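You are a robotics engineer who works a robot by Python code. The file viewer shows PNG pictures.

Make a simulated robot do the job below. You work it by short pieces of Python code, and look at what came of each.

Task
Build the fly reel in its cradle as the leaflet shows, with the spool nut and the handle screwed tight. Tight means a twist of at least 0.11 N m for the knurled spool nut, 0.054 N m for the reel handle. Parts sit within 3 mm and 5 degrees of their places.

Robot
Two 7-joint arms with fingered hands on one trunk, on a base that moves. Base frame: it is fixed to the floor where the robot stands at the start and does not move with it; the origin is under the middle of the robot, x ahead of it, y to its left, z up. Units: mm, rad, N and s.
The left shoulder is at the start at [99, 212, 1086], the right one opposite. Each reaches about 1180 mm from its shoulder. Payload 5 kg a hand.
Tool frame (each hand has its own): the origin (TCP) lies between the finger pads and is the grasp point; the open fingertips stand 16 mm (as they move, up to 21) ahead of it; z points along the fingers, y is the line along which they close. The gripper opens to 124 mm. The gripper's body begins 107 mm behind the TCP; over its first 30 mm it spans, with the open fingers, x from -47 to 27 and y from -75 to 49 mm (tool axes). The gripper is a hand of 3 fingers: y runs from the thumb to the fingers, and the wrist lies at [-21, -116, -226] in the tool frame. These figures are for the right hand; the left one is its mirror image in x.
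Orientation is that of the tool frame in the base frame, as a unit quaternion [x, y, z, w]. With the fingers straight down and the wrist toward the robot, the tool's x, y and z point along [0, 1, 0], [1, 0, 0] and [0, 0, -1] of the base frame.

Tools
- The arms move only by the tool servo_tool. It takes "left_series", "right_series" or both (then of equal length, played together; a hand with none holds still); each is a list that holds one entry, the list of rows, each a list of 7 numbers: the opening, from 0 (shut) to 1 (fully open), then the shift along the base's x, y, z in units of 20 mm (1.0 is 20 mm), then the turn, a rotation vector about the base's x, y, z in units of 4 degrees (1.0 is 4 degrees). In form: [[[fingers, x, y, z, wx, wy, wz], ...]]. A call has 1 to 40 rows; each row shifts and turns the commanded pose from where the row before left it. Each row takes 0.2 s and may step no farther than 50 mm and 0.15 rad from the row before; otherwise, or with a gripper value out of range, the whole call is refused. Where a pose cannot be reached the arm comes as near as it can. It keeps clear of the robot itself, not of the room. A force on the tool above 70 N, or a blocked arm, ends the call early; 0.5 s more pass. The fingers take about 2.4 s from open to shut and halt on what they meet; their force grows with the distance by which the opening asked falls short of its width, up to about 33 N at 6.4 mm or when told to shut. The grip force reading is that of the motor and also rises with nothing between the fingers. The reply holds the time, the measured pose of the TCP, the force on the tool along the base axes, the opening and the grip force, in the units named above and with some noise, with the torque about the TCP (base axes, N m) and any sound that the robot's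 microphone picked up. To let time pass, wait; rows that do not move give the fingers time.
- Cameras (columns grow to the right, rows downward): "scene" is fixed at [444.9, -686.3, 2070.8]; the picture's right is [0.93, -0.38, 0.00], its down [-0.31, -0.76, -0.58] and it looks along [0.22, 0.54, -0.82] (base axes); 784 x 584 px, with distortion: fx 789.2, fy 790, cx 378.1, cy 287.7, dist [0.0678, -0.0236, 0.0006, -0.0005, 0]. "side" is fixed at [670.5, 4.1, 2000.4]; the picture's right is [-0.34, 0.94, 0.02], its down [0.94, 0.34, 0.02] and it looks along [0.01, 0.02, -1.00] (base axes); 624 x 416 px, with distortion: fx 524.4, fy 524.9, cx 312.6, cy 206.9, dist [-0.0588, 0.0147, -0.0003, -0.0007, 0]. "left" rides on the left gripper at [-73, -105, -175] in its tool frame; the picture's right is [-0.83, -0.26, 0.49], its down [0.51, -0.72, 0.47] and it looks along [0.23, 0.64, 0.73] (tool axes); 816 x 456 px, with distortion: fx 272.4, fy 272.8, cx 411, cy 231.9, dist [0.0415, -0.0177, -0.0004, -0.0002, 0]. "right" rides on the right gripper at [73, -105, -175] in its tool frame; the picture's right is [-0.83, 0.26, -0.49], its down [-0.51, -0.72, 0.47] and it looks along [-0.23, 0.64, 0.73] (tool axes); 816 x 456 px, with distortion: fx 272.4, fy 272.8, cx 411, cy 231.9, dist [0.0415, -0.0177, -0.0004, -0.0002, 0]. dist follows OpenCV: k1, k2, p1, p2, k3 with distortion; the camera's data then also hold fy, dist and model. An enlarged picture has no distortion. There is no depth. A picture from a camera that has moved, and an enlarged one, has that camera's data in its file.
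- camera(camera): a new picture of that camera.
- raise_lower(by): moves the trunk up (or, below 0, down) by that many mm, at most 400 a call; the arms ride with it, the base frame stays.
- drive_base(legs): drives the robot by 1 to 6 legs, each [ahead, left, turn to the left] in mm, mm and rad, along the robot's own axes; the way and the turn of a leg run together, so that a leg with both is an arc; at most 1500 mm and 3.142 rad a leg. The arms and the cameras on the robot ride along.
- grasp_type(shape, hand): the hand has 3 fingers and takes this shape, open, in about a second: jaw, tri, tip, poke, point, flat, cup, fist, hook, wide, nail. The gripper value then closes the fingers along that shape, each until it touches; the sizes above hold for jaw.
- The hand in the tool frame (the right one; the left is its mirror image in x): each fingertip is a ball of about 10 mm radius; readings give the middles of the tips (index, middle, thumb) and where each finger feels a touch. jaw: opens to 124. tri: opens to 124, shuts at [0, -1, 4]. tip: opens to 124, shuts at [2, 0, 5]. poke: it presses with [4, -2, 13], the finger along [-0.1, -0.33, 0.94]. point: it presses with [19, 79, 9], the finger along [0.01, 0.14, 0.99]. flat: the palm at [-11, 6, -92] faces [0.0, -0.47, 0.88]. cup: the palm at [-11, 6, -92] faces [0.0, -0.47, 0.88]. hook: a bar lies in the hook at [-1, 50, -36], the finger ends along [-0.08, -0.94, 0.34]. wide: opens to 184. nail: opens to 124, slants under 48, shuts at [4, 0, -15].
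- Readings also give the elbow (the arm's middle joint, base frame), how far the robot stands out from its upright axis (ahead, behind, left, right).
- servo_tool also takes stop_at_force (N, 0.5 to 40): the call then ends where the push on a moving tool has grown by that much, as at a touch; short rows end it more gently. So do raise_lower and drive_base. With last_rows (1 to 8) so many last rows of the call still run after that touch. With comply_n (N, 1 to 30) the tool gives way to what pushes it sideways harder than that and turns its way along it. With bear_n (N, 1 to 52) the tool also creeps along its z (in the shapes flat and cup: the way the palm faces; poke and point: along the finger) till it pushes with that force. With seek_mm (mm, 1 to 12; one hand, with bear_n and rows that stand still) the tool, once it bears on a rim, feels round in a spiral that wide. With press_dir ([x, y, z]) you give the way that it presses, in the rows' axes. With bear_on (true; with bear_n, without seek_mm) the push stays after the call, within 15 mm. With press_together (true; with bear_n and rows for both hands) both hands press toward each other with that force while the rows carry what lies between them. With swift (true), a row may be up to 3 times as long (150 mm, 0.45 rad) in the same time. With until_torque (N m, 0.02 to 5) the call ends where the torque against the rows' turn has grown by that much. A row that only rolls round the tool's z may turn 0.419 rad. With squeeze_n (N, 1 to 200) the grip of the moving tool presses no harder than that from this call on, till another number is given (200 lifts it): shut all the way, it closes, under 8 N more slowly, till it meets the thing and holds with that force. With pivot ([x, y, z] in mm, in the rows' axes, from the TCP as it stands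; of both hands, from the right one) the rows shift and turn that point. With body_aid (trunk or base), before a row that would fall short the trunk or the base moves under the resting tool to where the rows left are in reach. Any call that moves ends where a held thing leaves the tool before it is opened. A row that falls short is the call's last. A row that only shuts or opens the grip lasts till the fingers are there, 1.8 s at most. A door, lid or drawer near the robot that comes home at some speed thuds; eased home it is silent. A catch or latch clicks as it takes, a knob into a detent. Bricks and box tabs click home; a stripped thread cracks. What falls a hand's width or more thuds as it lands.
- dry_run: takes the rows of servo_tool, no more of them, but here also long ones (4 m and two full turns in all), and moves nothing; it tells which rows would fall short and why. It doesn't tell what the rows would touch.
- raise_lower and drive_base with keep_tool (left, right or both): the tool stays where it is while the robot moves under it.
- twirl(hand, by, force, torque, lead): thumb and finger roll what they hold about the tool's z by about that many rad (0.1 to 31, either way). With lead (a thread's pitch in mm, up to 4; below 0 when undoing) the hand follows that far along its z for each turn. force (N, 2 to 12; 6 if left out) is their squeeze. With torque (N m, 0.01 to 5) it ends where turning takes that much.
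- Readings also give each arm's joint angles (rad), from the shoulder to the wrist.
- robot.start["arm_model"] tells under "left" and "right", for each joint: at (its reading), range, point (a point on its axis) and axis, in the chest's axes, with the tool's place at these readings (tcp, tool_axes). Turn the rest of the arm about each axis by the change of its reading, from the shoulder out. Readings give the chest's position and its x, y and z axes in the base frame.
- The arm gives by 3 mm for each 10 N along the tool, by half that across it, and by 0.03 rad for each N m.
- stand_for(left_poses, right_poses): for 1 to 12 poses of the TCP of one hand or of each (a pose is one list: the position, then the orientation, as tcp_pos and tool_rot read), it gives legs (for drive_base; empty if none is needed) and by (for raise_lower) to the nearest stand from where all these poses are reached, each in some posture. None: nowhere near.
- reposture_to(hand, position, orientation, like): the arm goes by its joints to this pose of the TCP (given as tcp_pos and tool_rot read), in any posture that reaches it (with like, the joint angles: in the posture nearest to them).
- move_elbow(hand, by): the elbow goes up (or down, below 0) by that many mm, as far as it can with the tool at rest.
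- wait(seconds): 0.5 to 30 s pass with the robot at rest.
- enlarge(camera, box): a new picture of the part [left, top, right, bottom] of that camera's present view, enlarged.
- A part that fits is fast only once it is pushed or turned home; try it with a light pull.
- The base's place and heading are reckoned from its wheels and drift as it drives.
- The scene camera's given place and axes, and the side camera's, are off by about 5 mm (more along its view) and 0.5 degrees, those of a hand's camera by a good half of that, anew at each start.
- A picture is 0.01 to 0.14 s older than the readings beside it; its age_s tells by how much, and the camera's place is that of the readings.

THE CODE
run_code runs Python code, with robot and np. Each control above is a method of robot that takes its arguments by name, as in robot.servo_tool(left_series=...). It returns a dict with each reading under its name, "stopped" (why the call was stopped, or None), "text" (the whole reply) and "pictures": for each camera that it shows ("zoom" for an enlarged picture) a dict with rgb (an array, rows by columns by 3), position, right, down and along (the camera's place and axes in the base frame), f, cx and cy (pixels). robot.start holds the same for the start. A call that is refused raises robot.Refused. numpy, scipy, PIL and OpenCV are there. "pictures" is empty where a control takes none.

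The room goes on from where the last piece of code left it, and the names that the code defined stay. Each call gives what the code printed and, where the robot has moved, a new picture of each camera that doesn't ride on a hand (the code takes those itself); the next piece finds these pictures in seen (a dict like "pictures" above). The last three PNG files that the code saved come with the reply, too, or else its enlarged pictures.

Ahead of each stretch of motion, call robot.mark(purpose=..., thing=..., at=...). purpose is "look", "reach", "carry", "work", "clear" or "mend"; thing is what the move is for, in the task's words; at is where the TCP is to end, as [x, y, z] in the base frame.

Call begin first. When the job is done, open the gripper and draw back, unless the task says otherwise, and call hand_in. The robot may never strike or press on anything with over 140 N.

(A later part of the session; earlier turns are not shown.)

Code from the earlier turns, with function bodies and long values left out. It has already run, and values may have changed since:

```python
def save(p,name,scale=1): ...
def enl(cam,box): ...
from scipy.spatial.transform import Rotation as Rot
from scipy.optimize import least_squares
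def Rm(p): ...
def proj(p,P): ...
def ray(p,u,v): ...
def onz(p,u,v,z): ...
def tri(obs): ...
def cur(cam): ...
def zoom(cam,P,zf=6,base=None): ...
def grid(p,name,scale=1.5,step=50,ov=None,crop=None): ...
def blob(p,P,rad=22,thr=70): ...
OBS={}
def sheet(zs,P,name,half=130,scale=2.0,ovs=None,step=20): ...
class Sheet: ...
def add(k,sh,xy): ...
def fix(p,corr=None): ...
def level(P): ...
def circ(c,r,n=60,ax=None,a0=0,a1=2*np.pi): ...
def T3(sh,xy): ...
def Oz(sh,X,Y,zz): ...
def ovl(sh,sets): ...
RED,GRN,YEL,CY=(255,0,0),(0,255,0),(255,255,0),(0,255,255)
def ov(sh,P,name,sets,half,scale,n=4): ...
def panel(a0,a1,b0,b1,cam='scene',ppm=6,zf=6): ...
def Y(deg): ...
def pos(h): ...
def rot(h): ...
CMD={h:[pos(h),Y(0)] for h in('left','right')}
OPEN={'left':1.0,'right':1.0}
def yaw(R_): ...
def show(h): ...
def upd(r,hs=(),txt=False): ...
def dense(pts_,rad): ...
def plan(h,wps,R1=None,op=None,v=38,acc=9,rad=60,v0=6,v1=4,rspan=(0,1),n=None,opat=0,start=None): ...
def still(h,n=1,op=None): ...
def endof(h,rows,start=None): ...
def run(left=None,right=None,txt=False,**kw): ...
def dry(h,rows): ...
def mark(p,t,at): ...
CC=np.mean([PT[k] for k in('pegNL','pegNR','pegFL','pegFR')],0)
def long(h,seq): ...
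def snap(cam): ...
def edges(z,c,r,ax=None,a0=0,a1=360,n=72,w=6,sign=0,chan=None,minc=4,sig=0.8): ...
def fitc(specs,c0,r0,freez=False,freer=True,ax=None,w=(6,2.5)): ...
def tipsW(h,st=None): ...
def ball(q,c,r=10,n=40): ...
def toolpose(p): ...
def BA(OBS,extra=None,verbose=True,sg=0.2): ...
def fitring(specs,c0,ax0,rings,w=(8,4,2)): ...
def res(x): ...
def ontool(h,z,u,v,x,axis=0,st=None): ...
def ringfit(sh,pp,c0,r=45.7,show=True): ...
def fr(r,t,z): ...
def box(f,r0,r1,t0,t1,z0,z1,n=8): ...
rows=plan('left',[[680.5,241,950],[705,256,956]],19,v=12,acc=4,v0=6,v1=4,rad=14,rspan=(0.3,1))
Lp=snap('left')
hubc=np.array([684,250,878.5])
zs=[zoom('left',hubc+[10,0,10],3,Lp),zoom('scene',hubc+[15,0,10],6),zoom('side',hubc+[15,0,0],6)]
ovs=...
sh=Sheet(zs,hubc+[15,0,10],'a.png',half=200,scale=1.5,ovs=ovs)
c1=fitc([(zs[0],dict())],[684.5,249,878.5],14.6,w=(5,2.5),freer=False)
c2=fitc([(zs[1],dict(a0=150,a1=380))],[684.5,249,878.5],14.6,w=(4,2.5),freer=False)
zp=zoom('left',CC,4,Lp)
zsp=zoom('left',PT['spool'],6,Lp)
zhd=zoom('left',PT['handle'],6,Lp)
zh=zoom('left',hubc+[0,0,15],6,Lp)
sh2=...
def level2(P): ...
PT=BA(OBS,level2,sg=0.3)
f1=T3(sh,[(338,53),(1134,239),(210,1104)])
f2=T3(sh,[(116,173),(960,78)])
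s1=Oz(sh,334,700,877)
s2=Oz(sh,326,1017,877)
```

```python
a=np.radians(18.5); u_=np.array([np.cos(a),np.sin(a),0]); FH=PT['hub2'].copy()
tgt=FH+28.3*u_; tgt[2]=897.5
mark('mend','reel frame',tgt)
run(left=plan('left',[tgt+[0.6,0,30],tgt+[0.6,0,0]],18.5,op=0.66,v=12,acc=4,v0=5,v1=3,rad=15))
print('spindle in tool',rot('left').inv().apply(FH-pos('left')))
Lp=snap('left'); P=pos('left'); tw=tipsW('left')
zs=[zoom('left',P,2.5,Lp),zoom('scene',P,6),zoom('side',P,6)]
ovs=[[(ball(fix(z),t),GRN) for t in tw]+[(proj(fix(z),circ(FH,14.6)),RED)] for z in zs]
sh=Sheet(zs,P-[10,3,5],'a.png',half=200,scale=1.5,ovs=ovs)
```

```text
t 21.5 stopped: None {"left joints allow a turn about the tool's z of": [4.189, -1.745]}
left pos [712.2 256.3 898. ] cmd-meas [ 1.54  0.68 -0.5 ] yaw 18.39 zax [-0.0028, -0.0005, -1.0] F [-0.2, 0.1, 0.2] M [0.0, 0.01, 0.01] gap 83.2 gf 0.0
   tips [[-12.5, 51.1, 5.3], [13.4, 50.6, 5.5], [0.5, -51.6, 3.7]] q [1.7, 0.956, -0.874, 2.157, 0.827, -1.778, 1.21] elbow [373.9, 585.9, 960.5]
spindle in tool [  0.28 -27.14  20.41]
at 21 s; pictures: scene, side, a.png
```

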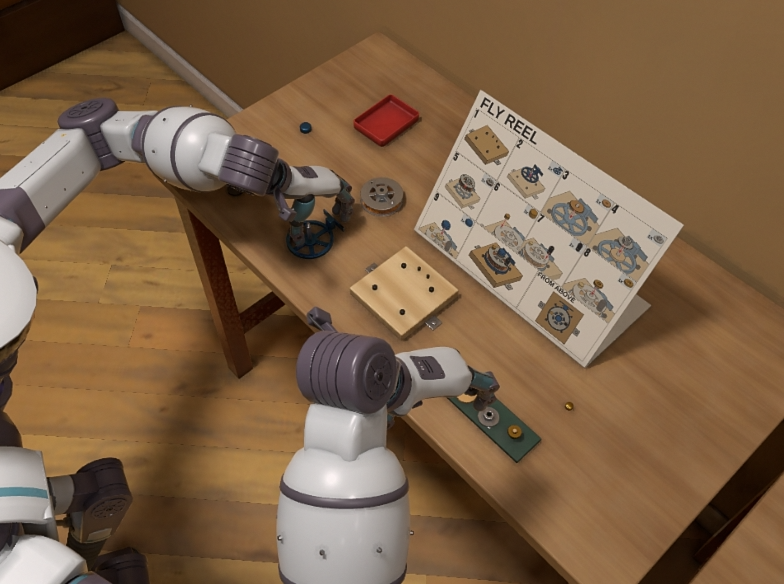

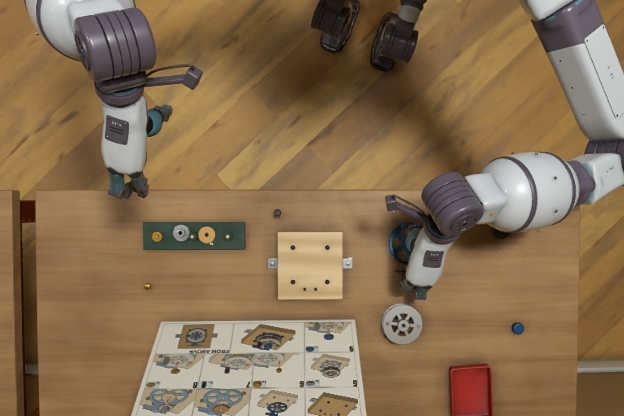

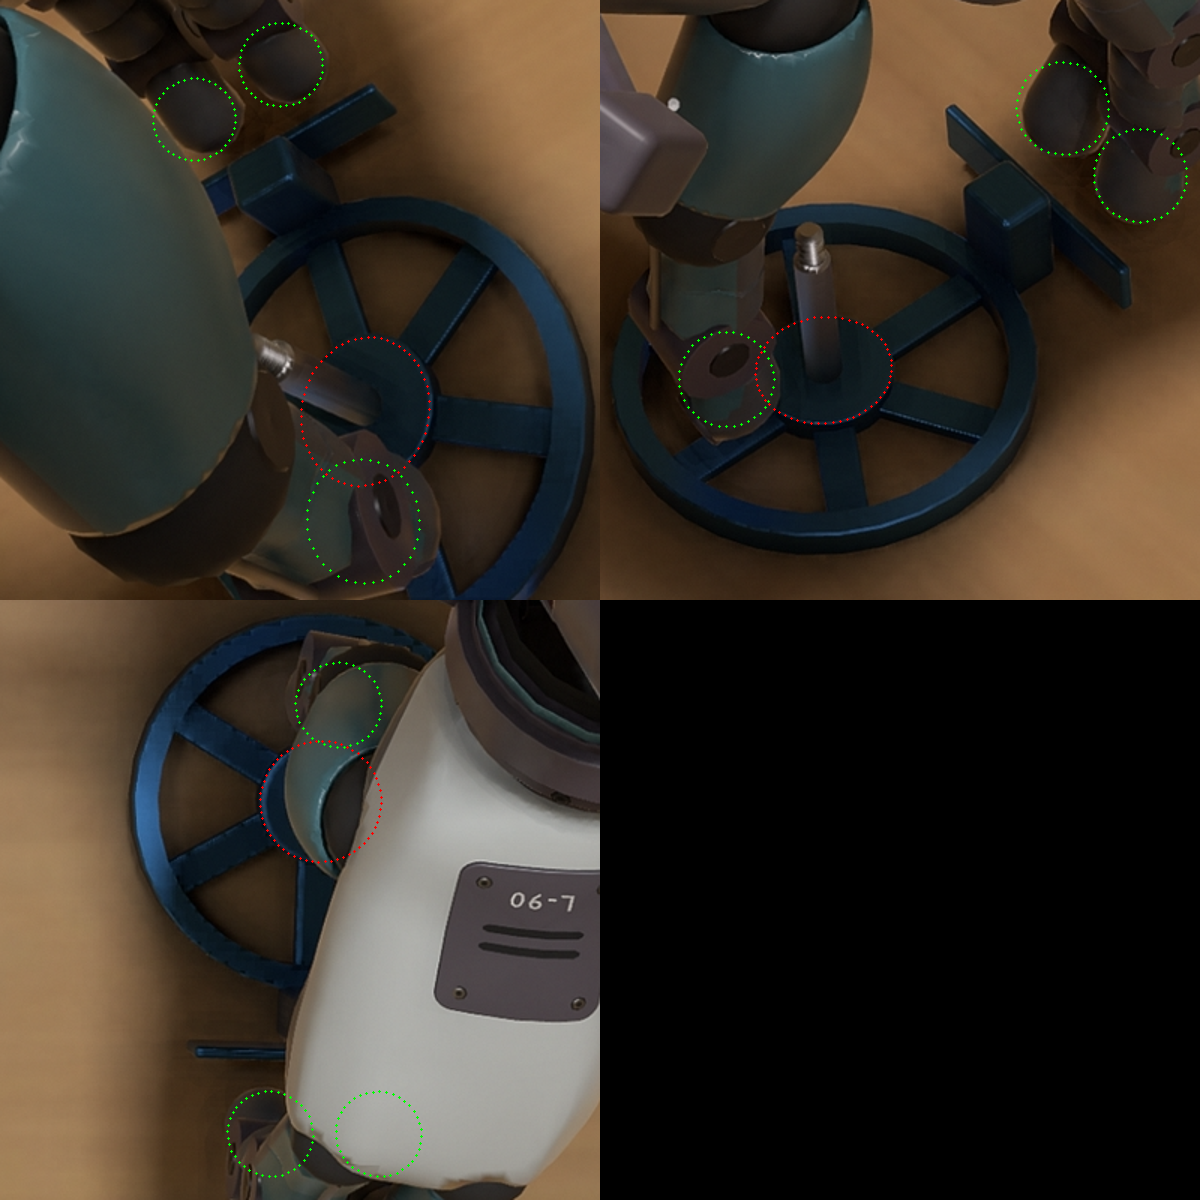

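```python
d=(u_*1.2+[0,0,-4])/20
run(left=[[0.66,*(d/2),0,0,0]]*2+still('left',4,0.0),squeeze_n=7)
Lp=snap('left'); P=pos('left'); tw=tipsW('left')
zs=[zoom('left',P,2.5,Lp),zoom('scene',P,6),zoom('side',P,6)]
ovs=[[(ball(fix(z),t),GRN) for t in tw]+[(proj(fix(z),circ(FH,14.6)),RED),(proj(fix(z),circ(FH+[0,0,1],45.7)),RED)] for z in zs]
sh=Sheet(zs,P-[10,3,5],'a.png',half=200,scale=1.5,ovs=ovs)
```

```text
t 24.0 stopped: None {'left_mean force': [0.16, -0.15, 0.0], 'left_touch': [[-11.8, 28.6, 4.8], [12.8, 29.0, 4.7], [2.1, -35.7, 3.3]], 'right_mean force': [0.08, 0.18, -0.12], "left joints allow a turn about the tool's z of": [4.189, -1.745]}
left pos [713.2 256.2 892.9] cmd-meas [1.68 1.16 0.6 ] yaw 18.39 zax [-0.0028, -0.0005, -1.0] F [0.0, 0.0, 0.3] M [-0.03, -0.01, 0.01] gap 59.0 gf 6.9
   tips [[-11.2, 37.4, 4.4], [12.8, 37.1, 5.5], [-0.2, -44.1, 4.0]] q [1.693, 0.956, -0.876, 2.155, 0.82, -1.77, 1.208] elbow [371.1, 586.7, 960.7]
at 24 s; pictures: scene, side, a.png
```

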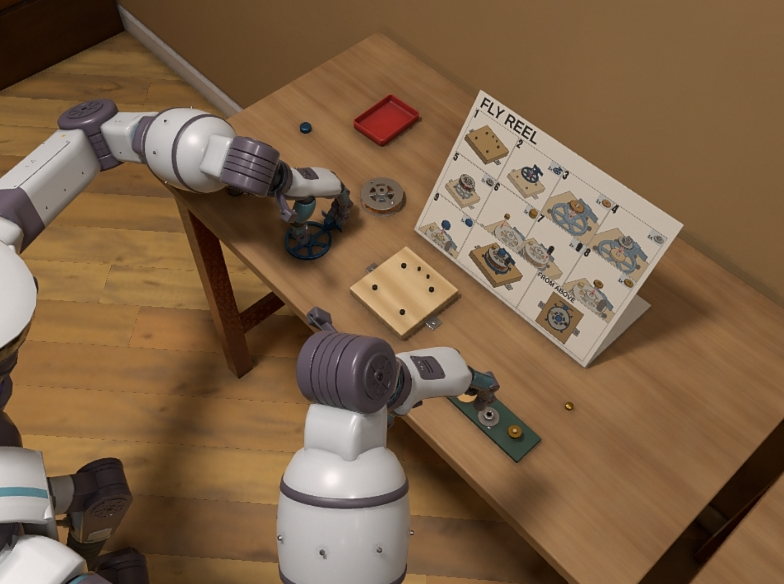

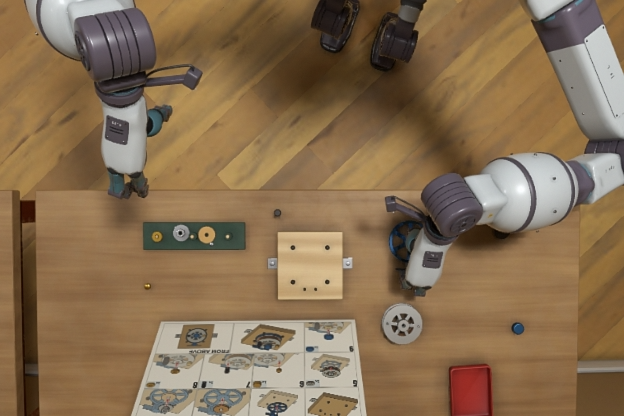

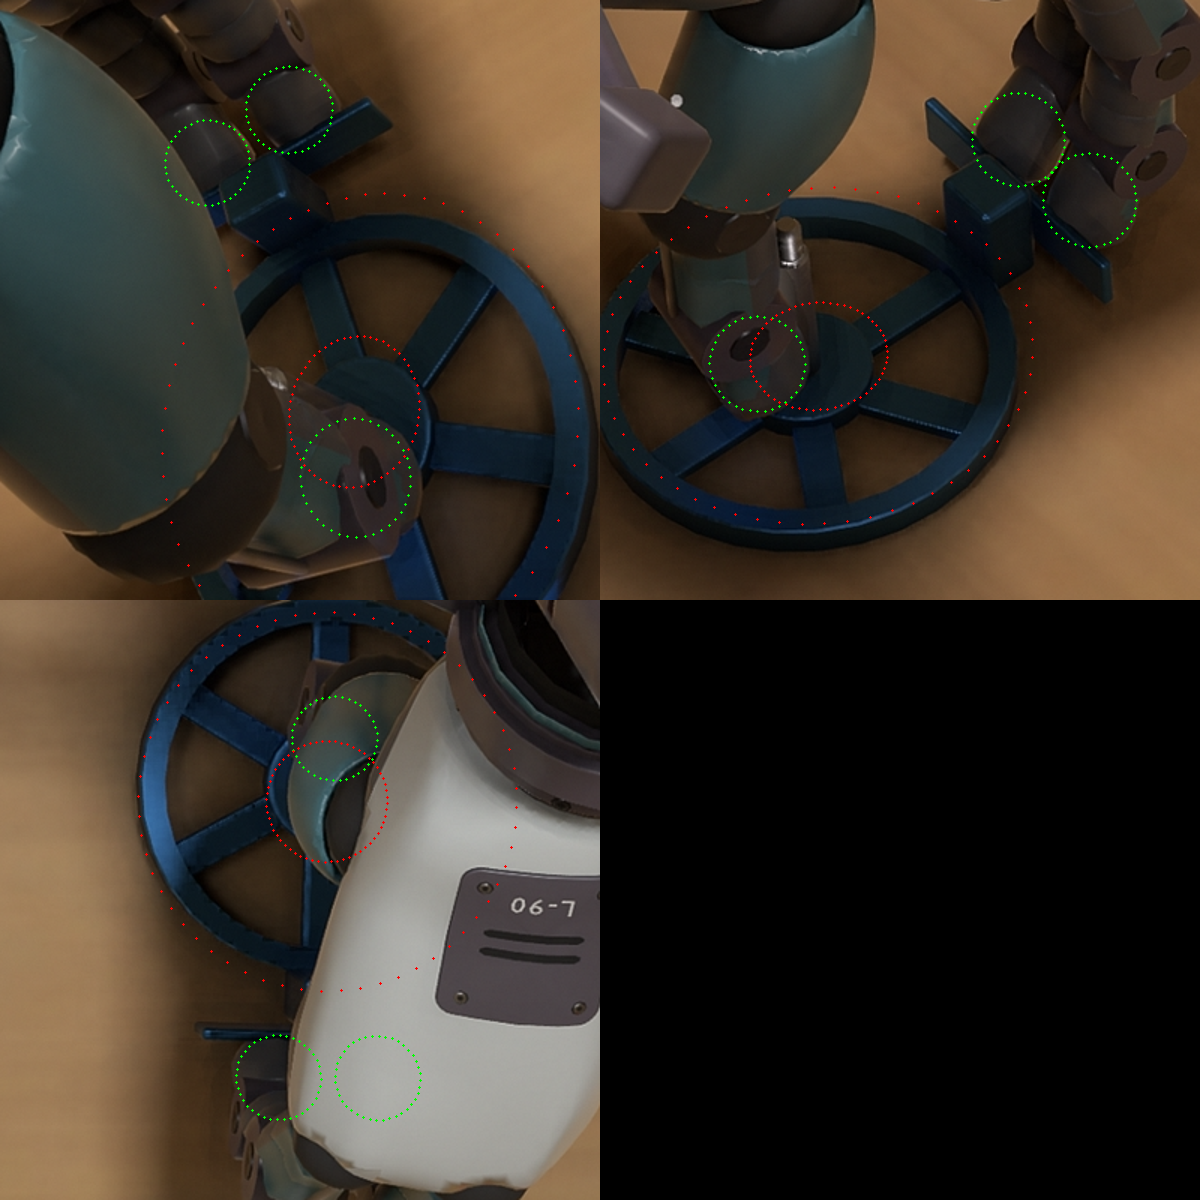

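```python
mark('carry','reel frame',[830,71,915])
run(left=plan('left',[CMD['left'][0]+[0,0,9]],v=4,acc=2,v0=2,v1=3)+still('left',1))
Lp=snap('left'); P=pos('left'); tw=tipsW('left')
zs=[zoom('left',P,2.5,Lp),zoom('scene',P-[20,0,0],6),zoom('side',P-[20,0,0],6)]
hubc=P+rot('left').apply([0.5,-31.6,15.2])
ovs=[[(proj(fix(z),circ(hubc,14.6)),RED),(proj(fix(z),circ(hubc+[0,0,1],45.7)),RED)] for z in zs]
sh=Sheet(zs,P-[20,5,5],'a.png',half=200,scale=1.5,ovs=ovs)
```

```text
t 25.0 stopped: None {'left_touch': [[-11.1, 29.2, 5.2], [12.6, 29.2, 4.9], [1.4, -35.8, 4.7]], "left joints allow a turn about the tool's z of": [4.189, -1.745]}
left pos [713.6 256.5 902. ] cmd-meas [1.28 0.86 0.5 ] yaw 18.39 zax [-0.0028, -0.0005, -1.0] F [0.7, -0.2, -1.0] M [0.02, -0.05, 0.01] gap 58.8 gf 7.1
   tips [[-11.2, 37.4, 4.4], [12.8, 37.1, 5.5], [-0.2, -44.1, 4.0]] q [1.705, 0.953, -0.869, 2.152, 0.831, -1.784, 1.203] elbow [373.6, 587.8, 962.1]
at 25 s; pictures: scene, side, a.png
```

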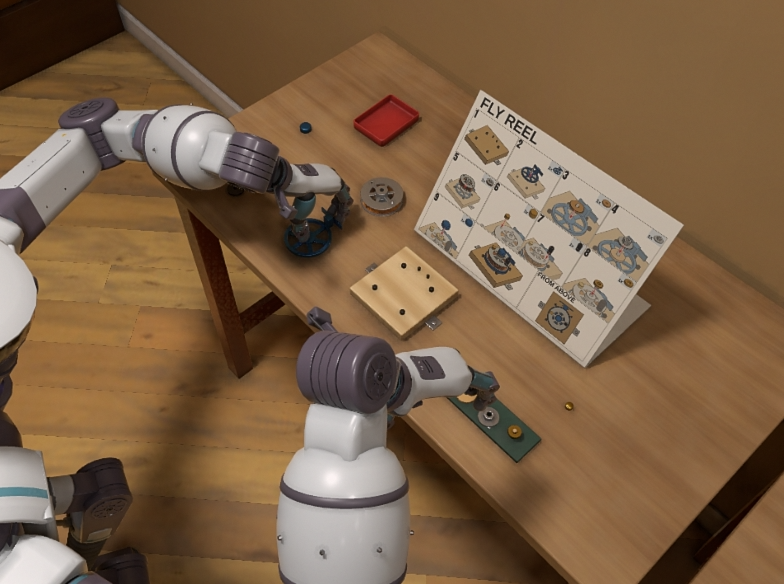

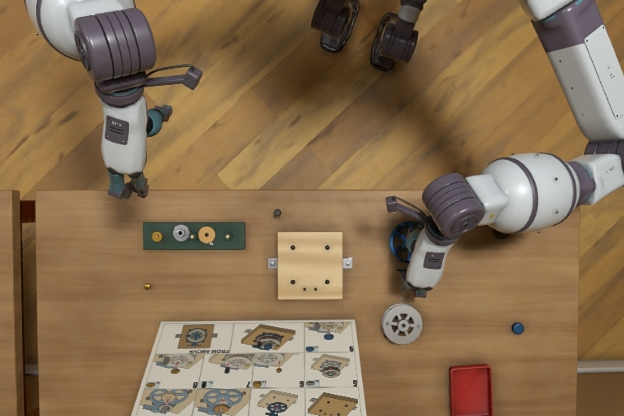

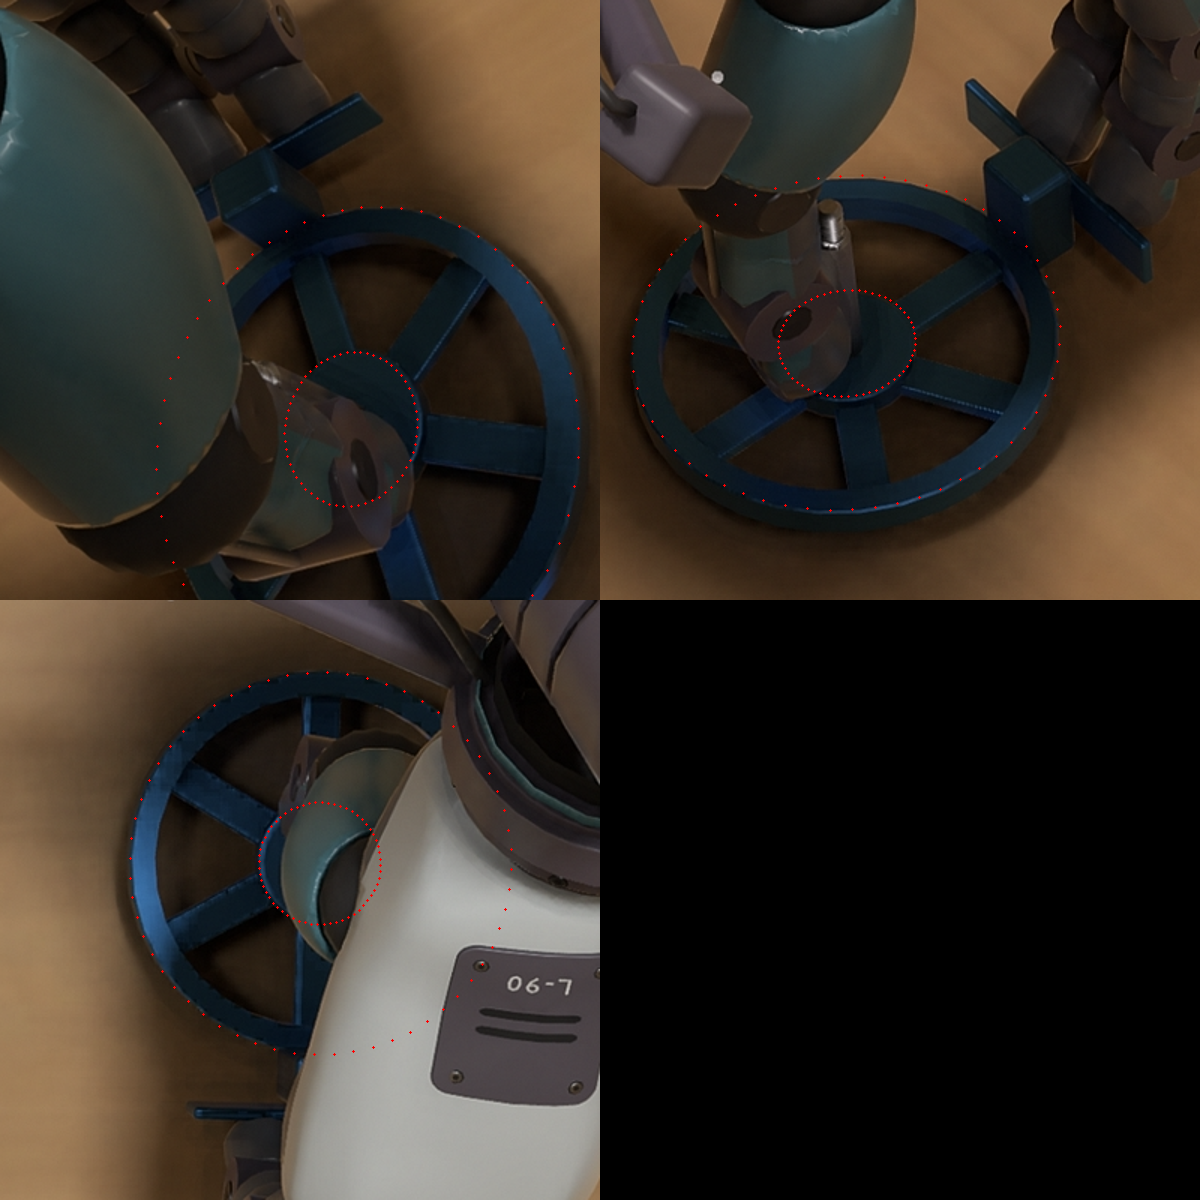

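```python
def cradle():
    c=np.mean([PT[k] for k in('pegNL','pegNR','pegFL','pegFR')],0); d=PT['pegFL']-PT['pegNL']+PT['pegFR']-PT['pegNR']; e=PT['pegNL']-PT['pegNR']+PT['pegFL']-PT['pegFR']
    return c-[0,0,2.0],(np.degrees(np.arctan2(d[1],d[0]))+np.degrees(np.arctan2(e[1],e[0]))-90)/2
CC,CA=cradle(); print(CC,CA)
tgt=CC-Y(CA).apply([0.5,-31.6,0]); tgt[2]=926
p0=CMD['left'][0]
run(left=plan('left',[[p0[0],p0[1],950],[tgt[0]+1,tgt[1]+.5,950],tgt+[1,.5,0]],CA-0.2,v=24,acc=5,v0=5,v1=3,rad=30))
Lp=snap('left'); Rp=snap('right'); P=pos('left')
hubc=P+rot('left').apply([0.5,-31.6,15.2]); print(hubc)
zs=[zoom('left',hubc+[10,0,0],2.2,Lp),zoom('scene',hubc,6),zoom('side',hubc,6),zoom('right',hubc,4,Rp)]
pegs=np.array([PT[k] for k in ['pegNL','pegNR','pegFL','pegFR','pinL','pinR']])
ovs=[[(proj(fix(z),circ(hubc,14.6)),RED),(proj(fix(z),circ(hubc+[0,0,1],45.7)),RED),(proj(fix(z),pegs),GRN)] for z in zs]
sh=Sheet(zs,hubc+[5,0,-5],'a.png',half=200,scale=1.5,ovs=ovs)
```

```text
[800.17  59.73 894.09] 19.852167235895067
t 28.5 stopped: None {'left_touch': [[-11.4, 29.4, 4.2], [13.2, 29.0, 5.0], [1.8, -36.3, 3.2]], "left joints allow a turn about the tool's z of": [4.014, -1.92]}
left pos [831.3  70.1 926.7] cmd-meas [-0.23  0.39 -0.7 ] yaw 19.38 zax [0.0016, -0.0012, -1.0] F [-0.9, 0.0, -0.2] M [-0.01, -0.02, 0.0] gap 59.1 gf 6.6
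   tips [[-12.4, 37.1, 3.8], [12.4, 36.7, 5.7], [1.3, -44.0, 4.1]] q [1.974, 0.525, -1.134, 1.77, 0.763, -1.813, 1.314] elbow [521.4, 422.2, 1004.5]
[801.35  60.07 911.46]
at 29 s; pictures: scene, side, a.png
```

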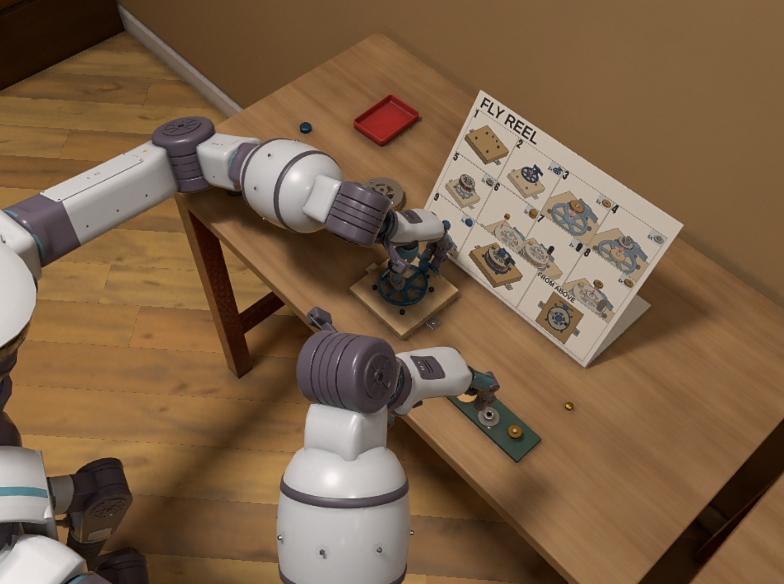

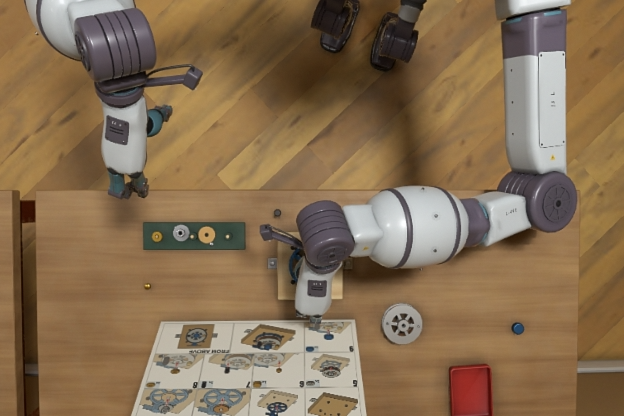

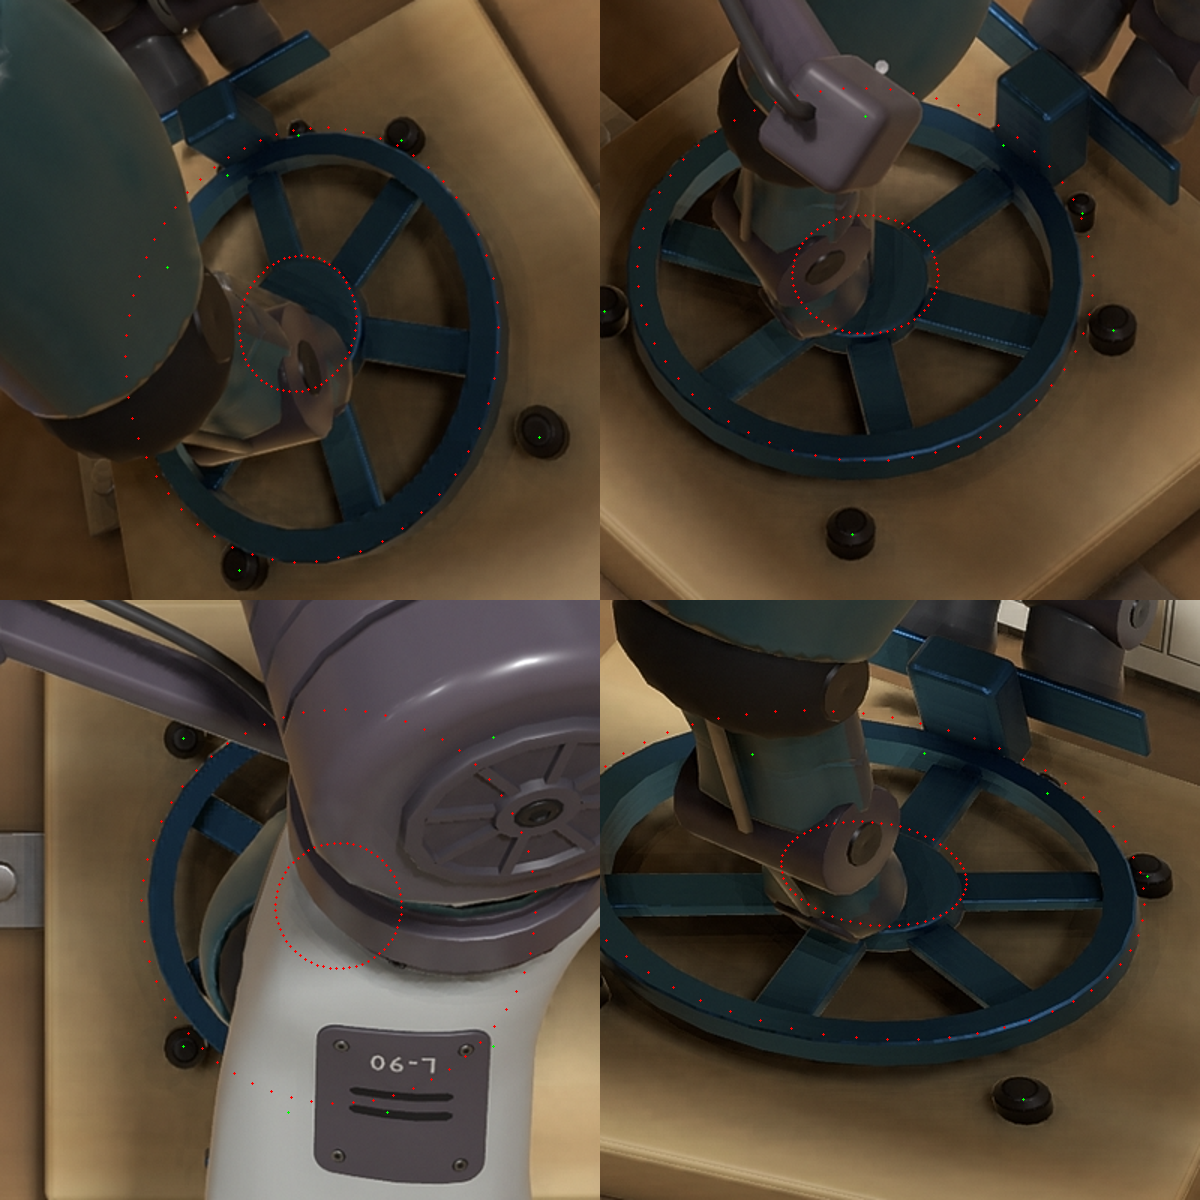

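```python
rimS=[(629,270),(640,210),(690,150),(650,355),(720,425),(810,459),(890,462),(980,428),(1055,355),(1080,280),(1062,205)]
rimT=[(149,900),(158,850),(185,795),(230,752),(156,965),(190,1025)]
rimR=[(640,990),(760,1030),(880,1044),(1000,1030),(1100,985),(1135,915),(1110,840),(1060,790),(650,752),(890,722)]
x=ringfit(sh,rimS+rimT+rimR,[800,60,910])
ax=np.array([x[3],x[4],1.]); ax/=np.linalg.norm(ax)
sp=[(zs[1],45.7,0,dict(a0=-30,a1=10,n=12)),(zs[1],45.7,0,dict(a0=110,a1=150,n=12)),(zs[1],45.7,-7,dict(a0=180,a1=320,n=40)),(zs[1],39.6,0,dict(a0=170,a1=330,n=40)),(zs[2],45.7,0,dict(a0=245,a1=330,n=30)),(zs[2],39.6,0,dict(a0=250,a1=330,n=30)),(zs[3],45.7,-7,dict(a0=160,a1=290,n=40)),(zs[3],39.6,0,dict(a0=160,a1=290,n=40)),(zs[3],45.7,0,dict(a0=45,a1=130,n=30))]
c,ax,md,n,E=fitring(sp,x[:3],ax,None,w=(4,2.5)); print(c,ax.round(4).tolist(),md,n)
f1=T3(sh,[(304,32),(1176,163),(1143,714)]); n1=T3(sh,[(229,112),(1047,114),(992,683)]); n2=T3(sh,[(184,133),(999,82),(912,663)]); print(f1,n1,n2)
print('neck dir',np.degrees(np.arctan2(*((n1[0]+n2[0])/2-c)[1::-1])),'foot end',np.degrees(np.arctan2(*(f1[0]-c)[1::-1]))+np.degrees(np.arctan2(29.8,59)))
ovs=[[(proj(fix(z),circ(c-ax,14.6,ax=ax)),RED),(proj(fix(z),circ(c,45.7,ax=ax)),RED),(proj(fix(z),circ(c,39.6,ax=ax)),YEL),(proj(fix(z),circ(c-7*ax,45.7,ax=ax)),CY),(proj(fix(z),pegs),GRN)] for z in zs]
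sh=Sheet(zs,hubc+[5,0,-5],'a.png',half=200,scale=1.5,ovs=ovs)
```

```text
[799.986, 61.723, 910.378, -0.019, 0.018] [-0.15  0.66  0.01 -0.08  0.02  0.34  0.66 -0.7  -1.31 -0.81 -0.83  0.36 -0.02 -0.39 -1.27  0.97  0.5   1.12 -0.38 -0.48 -0.05  1.27  0.48 -0.25 -0.04 -1.58
  0.66]
[799.29  60.82 911.89] [-0.0055, 0.0279, 0.9996] 0.185 243
(array([864.04,  49.29, 928.86]), array([0.34, 0.56, 0.49])) (array([842.29,  64.53, 937.73]), array([0.5 , 0.5 , 0.24])) (array([838.7 ,  77.87, 935.11]), array([2.01, 1.03, 1.  ]))
neck dir 14.139357451589053 foot end 16.69872368174299
at 29 s; pictures: a.png
```

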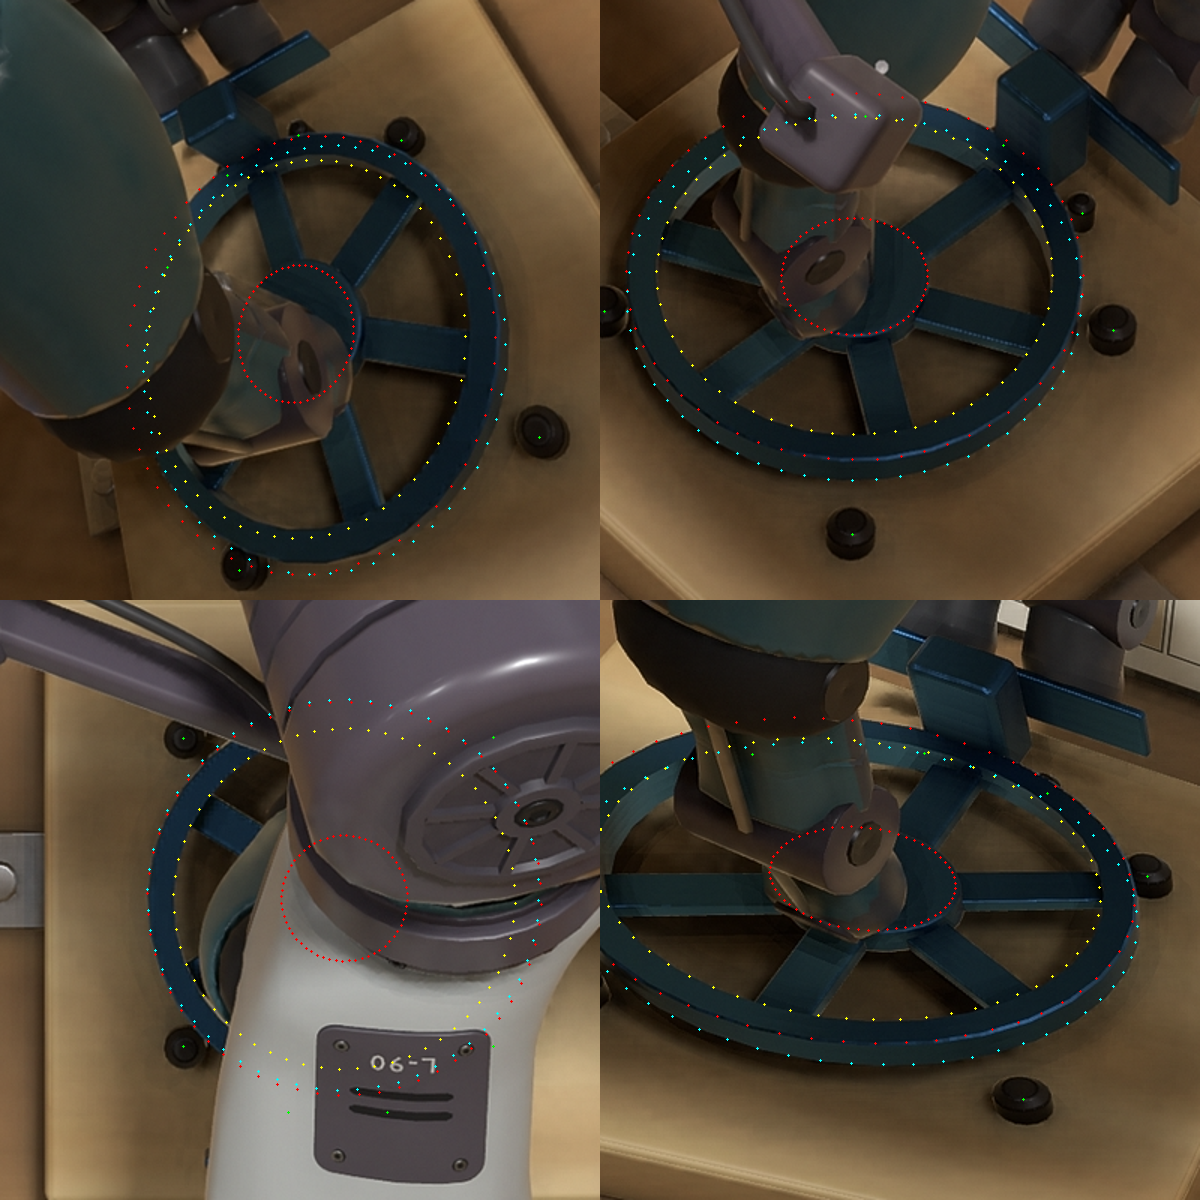

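```python
def Opl(sh,X,Y_,c,n):
    z,u,v=sh(X,Y_); o,d=ray(fix(z),u,v); return o+d*((c-o)@n)/(d@n)
ang=lambda a,b:np.degrees(np.arctan2(*(b-a)[1::-1]))
print('spoke R',ang(Opl(sh,612,906,c-3*ax,ax),Opl(sh,1095,898,c-3*ax,ax))+60)
print('spoke S',ang(Opl(sh,661,251,c-3*ax,ax),Opl(sh,1030,348,c-3*ax,ax))+60)
A,B=Opl(sh,1143,714,c+13*ax,ax),Opl(sh,875,636,c+13*ax,ax); print('foot R',ang(A,B)-90,A)
A,B=Opl(sh,1176,163,c+13*ax,ax),Opl(sh,993,8,c+13*ax,ax); print('foot S',ang(A,B)-90,A)
A,B=Opl(sh,304,32,c+13*ax,ax),Opl(sh,165,116,c+13*ax,ax); print('foot L',ang(A,B)-90,A)
print(T3(sh,[(1176,163),(1143,714)]),T3(sh,[(1047,114),(992,683)]),T3(sh,[(999,82),(912,663)]))
_fix=fix
def fix(p,corr=None):
    if p.get('reloc') is not None and corr is None: return dict(p,**p['reloc'])
    return _fix(p,corr)
def reloc(zs_,obs,sp=1.5,sr=0.003,so=0.15):
    """obs: (z,u,v,P); one small rigid correction for pictures taken from one hand pose"""
    for z in zs_: z['reloc']=None
    q0=_fix(zs_[0]); Cn=np.mean([o[3] for o in obs],0)
    def mk(x):
        dR=Rot.from_rotvec(x[:3]); R2=dR.apply(Rm(q0)); return dict(position=Cn+dR.apply(q0['position']-Cn)+x[3:],right=R2[0],down=R2[1],along=R2[2])
    def res(x):
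        m=mk(x); out=list(x[:3]/sr)+list(x[3:]/sp)
        for z,u,v,P in obs:
            q=dict(z,**m); out+=list((proj(q,P)-[u,v])*((P-q['position'])@q['along'])/q['f']/so)
        return np.array(out)
    s=least_squares(res,np.zeros(6),x_scale=[.001]*3+[1]*3)
    for z in zs_: z['reloc']=mk(s.x)
    print('reloc',np.degrees(s.x[:3]),s.x[3:],(s.fun[6:]*so).round(2)); return s.x
zl=zs[0]
reloc([zl],[(*sh(542,432),PT['pegNR']),(*sh(405,136),PT['pegFR']),(*sh(245,566),PT['pegNL'])])
sp2=sp+[(zl,45.7,0,dict(a0=-60,a1=10,n=30)),(zl,39.6,0,dict(a0=170,a1=300,n=40)),(zl,45.7,0,dict(a0=130,a1=170,n=20))]
c,ax,md,n,E=fitring(sp2,c,ax,None,w=(4,2.5)); print(c,ax.round(4).tolist(),md,n)
print(T3(sh,[(304,32),(1176,163),(1143,714)]), T3(sh,[(229,112),(1047,114),(992,683)]), T3(sh,[(184,133),(999,82),(912,663)]))
ovs=[[(proj(fix(z),circ(c-ax,14.6,ax=ax)),RED),(proj(fix(z),circ(c,45.7,ax=ax)),RED),(proj(fix(z),circ(c,39.6,ax=ax)),YEL),(proj(fix(z),circ(c-7*ax,45.7,ax=ax)),CY),(proj(fix(z),pegs),GRN)] for z in zs]
sh=Sheet(zs,hubc+[5,0,-5],'a.png',half=200,scale=1.5,ovs=ovs)
```

```text
spoke R 18.665074792569868
spoke S 18.575140025142765
foot R 23.343674497966845 [866.25  51.07 925.53]
foot S 18.760941971397685 [865.3  52.1 925.5]
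foot L 19.37444526296001 [866.41  50.7  925.54]
(array([864.3 ,  49.85, 928.13]), array([0.48, 0.48])) (array([842.46,  65.14, 937.18]), array([0.29, 0.29])) (array([837.64,  77.94, 935.04]), array([0.09, 0.09]))
reloc [ 0.13  0.07 -0.05] [-1.06  0.71  0.78] [ 0.31 -0.01 -0.13  0.16 -0.19 -0.14]
[799.43  60.84 911.72] [-0.0033, 0.0263, 0.9996] 0.177 309
(array([864.63,  50.39, 927.52]), array([0.26, 0.37, 0.63])) (array([842.51,  65.39, 936.96]), array([0.23, 0.2 , 0.39])) (array([838.67,  78.46, 934.81]), array([1.58, 0.92, 0.69]))
at 29 s; pictures: a.png
```

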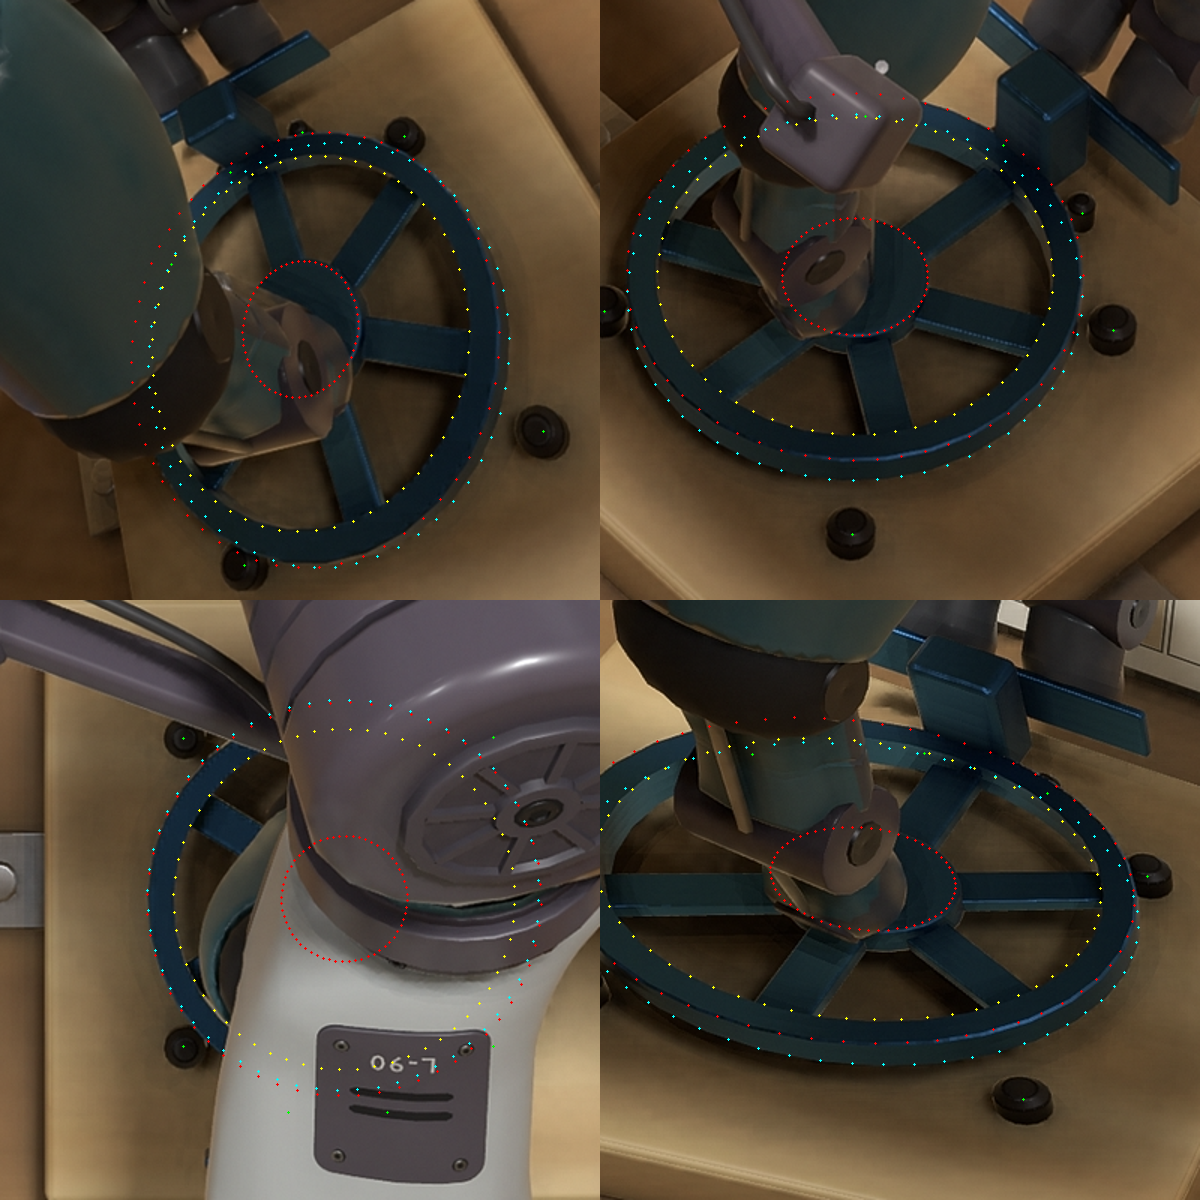

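```python
p0=CMD['left'][0]
rows=plan('left',[p0+[0.6,-0.6,-3],p0+[0.6,-0.6,-13]],yaw(CMD['left'][1])+1.0,v=2,acc=1,v0=2,v1=1,rad=1,rspan=(0,.3))
run(left=rows,stop_at_force=3.0)
Lp=snap('left'); Rp=snap('right'); P=pos('left')
hubc=CC+[0,0,6]
zs=[zoom('left',hubc+[10,0,0],2.2,Lp),zoom('scene',hubc,6),zoom('side',hubc,6),zoom('right',hubc,4,Rp)]
ovs=[[(proj(fix(z),circ(hubc,14.6)),RED),(proj(fix(z),circ(hubc+[0,0,1],45.7)),RED),(proj(fix(z),circ(CC,45.7)),CY),(proj(fix(z),pegs),GRN)] for z in zs]
sh=Sheet(zs,hubc+[5,0,0],'a.png',half=200,scale=1.5,ovs=ovs)
```

```text
t 30.7 stopped: stopped in row 8 (left hand): the force on the tool changed by as much as was asked; the commanded pose now lies on the row's line, as far along as the tool got {'left_touch': [[-13.0, 29.0, 5.1], [11.9, 27.7, 4.7], [1.4, -35.8, 4.6]], "left joints allow a turn about the tool's z of": [4.014, -2.094], 'stopped in row 8 (left hand)': "the force on the tool changed by as much as was asked; the commanded pose now lies on the row's line, as far along as the tool got"}
left pos [830.6  69.9 914.7] cmd-meas [0. 0. 0.] yaw 20.46 zax [0.0, 0.0, -1.0] F [0.4, 0.5, 0.3] M [0.01, 0.06, 0.01] gap 58.9 gf 6.8
   tips [[-13.4, 36.6, 4.9], [12.4, 36.7, 5.7], [-0.8, -43.5, 4.3]] q [1.958, 0.522, -1.14, 1.768, 0.745, -1.815, 1.335] elbow [520.8, 423.0, 995.8]
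at 31 s; pictures: scene, side, a.png
```

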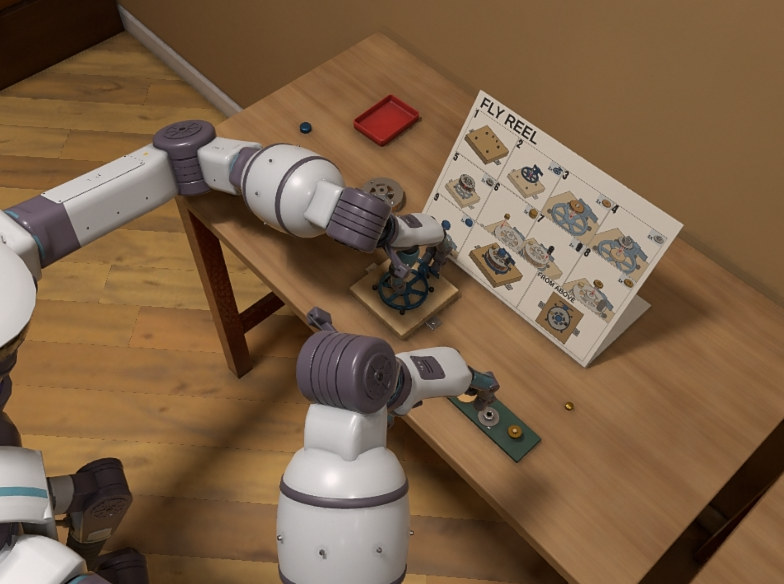

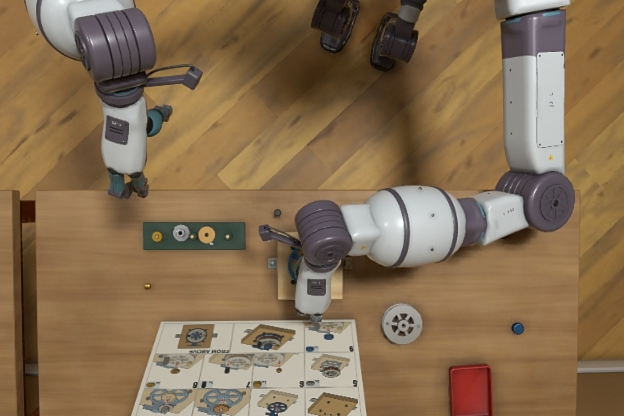

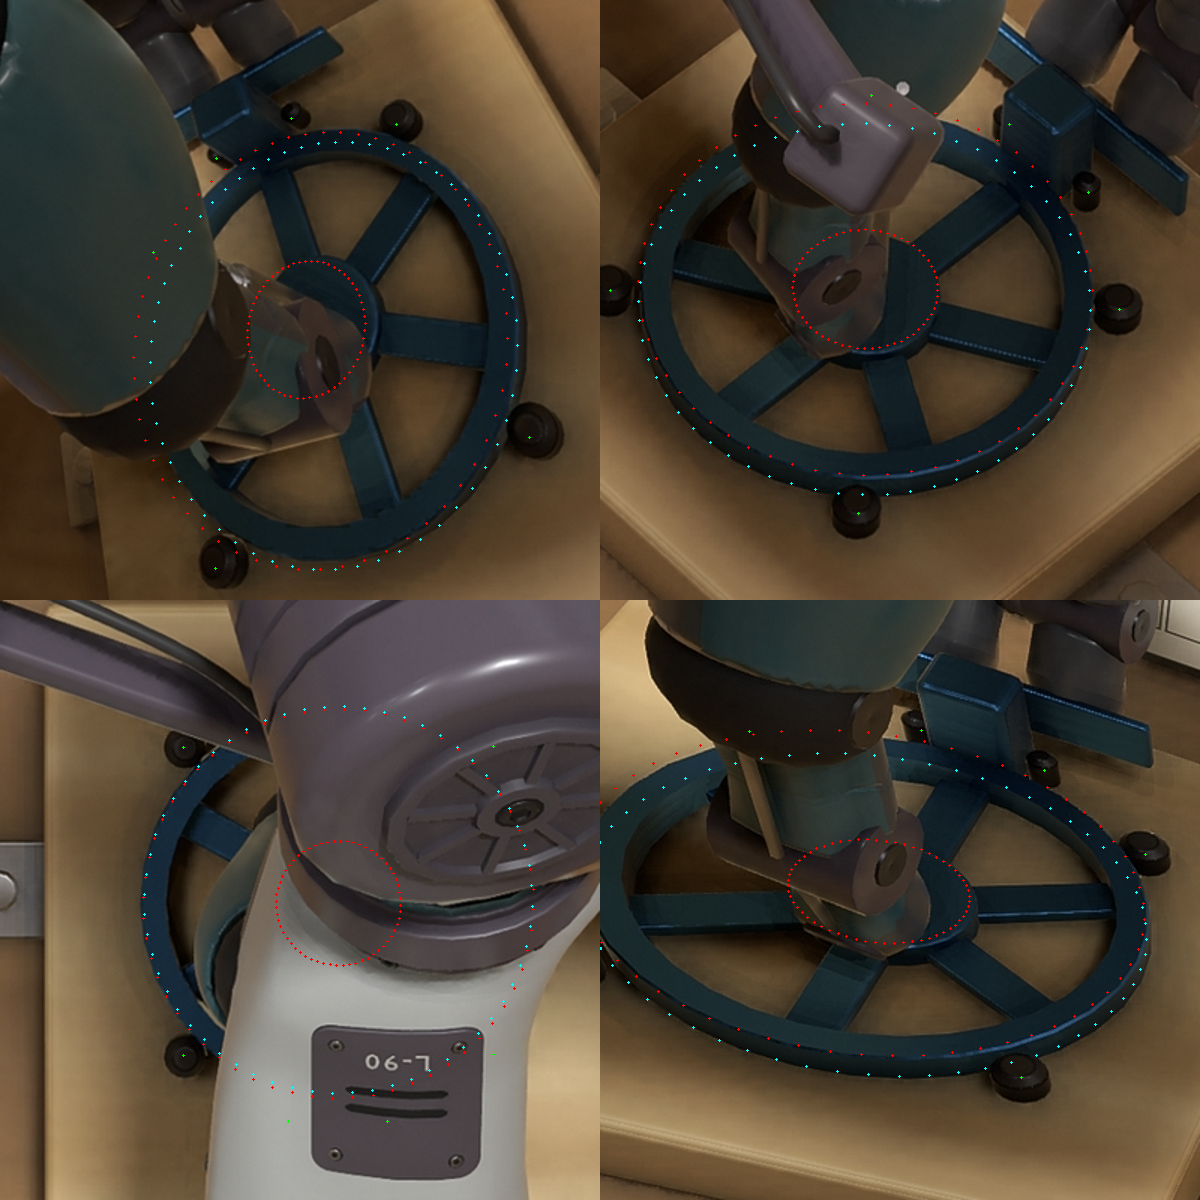

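```python
SPH=np.array([PT['spool'][0],PT['spool'][1],965.])
mark('clear','reel frame',SPH)
run(left=still('left',1,0.66),squeeze_n=12)
p0=CMD['left'][0]
rows=plan('left',[[p0[0]-2,p0[1]-1,1000],[SPH[0]-15,SPH[1]-10,1000],SPH],-75.3,op=0.85,v=26,acc=7,v0=7,v1=5,rad=30,rspan=(0.2,0.97),opat=0.25)
print(len(rows)); run(left=rows)
Lp=snap('left'); Rp=snap('right')
hubc=CC+[0,0,5]
zs=[zoom('left',hubc+[0,0,20],4,Lp),zoom('scene',hubc+[0,0,15],6),zoom('side',hubc,6),zoom('right',hubc+[0,0,20],4,Rp)]
ovs=[[(proj(fix(z),circ(hubc,14.6)),RED),(proj(fix(z),circ(hubc+[0,0,1],45.7)),RED),(proj(fix(z),hubc+[0,0,47]),GRN),(proj(fix(z),pegs),GRN)] for z in zs]
sh=Sheet(zs,hubc+[5,0,15],'a.png',half=200,scale=1.5,ovs=ovs); save(Lp,'b.png',1.4)
```

```text
t 32.2 stopped: None {'left_mean force': [0.36, -0.11, 0.09], 'right_mean force': [0.05, 0.13, -0.02], "left joints allow a turn about the tool's z of": [4.014, -2.094]}
left pos [830.5  69.8 914.6] cmd-meas [0.1 0.1 0.1] yaw 20.46 zax [0.0, 0.0, -1.0] F [0.2, 0.6, 0.2] M [-0.03, -0.02, -0.03] gap 82.0 gf 0.0
   tips [[-12.8, 50.1, 4.8], [11.8, 50.7, 5.1], [0.4, -52.1, 4.2]] q [1.958, 0.522, -1.14, 1.77, 0.745, -1.815, 1.335] elbow [520.8, 423.0, 995.8]
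20
t 36.6 stopped: None {"left joints allow a turn about the tool's z of": [1.92, -4.014]}
left pos [855.3 291.1 964.3] cmd-meas [-0.9  -0.95  0.7 ] yaw -75.18 zax [0.0022, -0.0017, -1.0] F [-0.2, 0.0, 0.0] M [0.01, 0.02, 0.01] gap 106.4 gf 0.0
   tips [[-12.8, 63.2, 4.0], [11.9, 63.5, 5.1], [0.7, -63.7, 4.6]] q [1.955, 0.778, -0.897, 1.288, 1.742, -1.564, -0.827] elbow [452.8, 528.1, 1026.4]
at 37 s; pictures: scene, side, a.png, b.png
```

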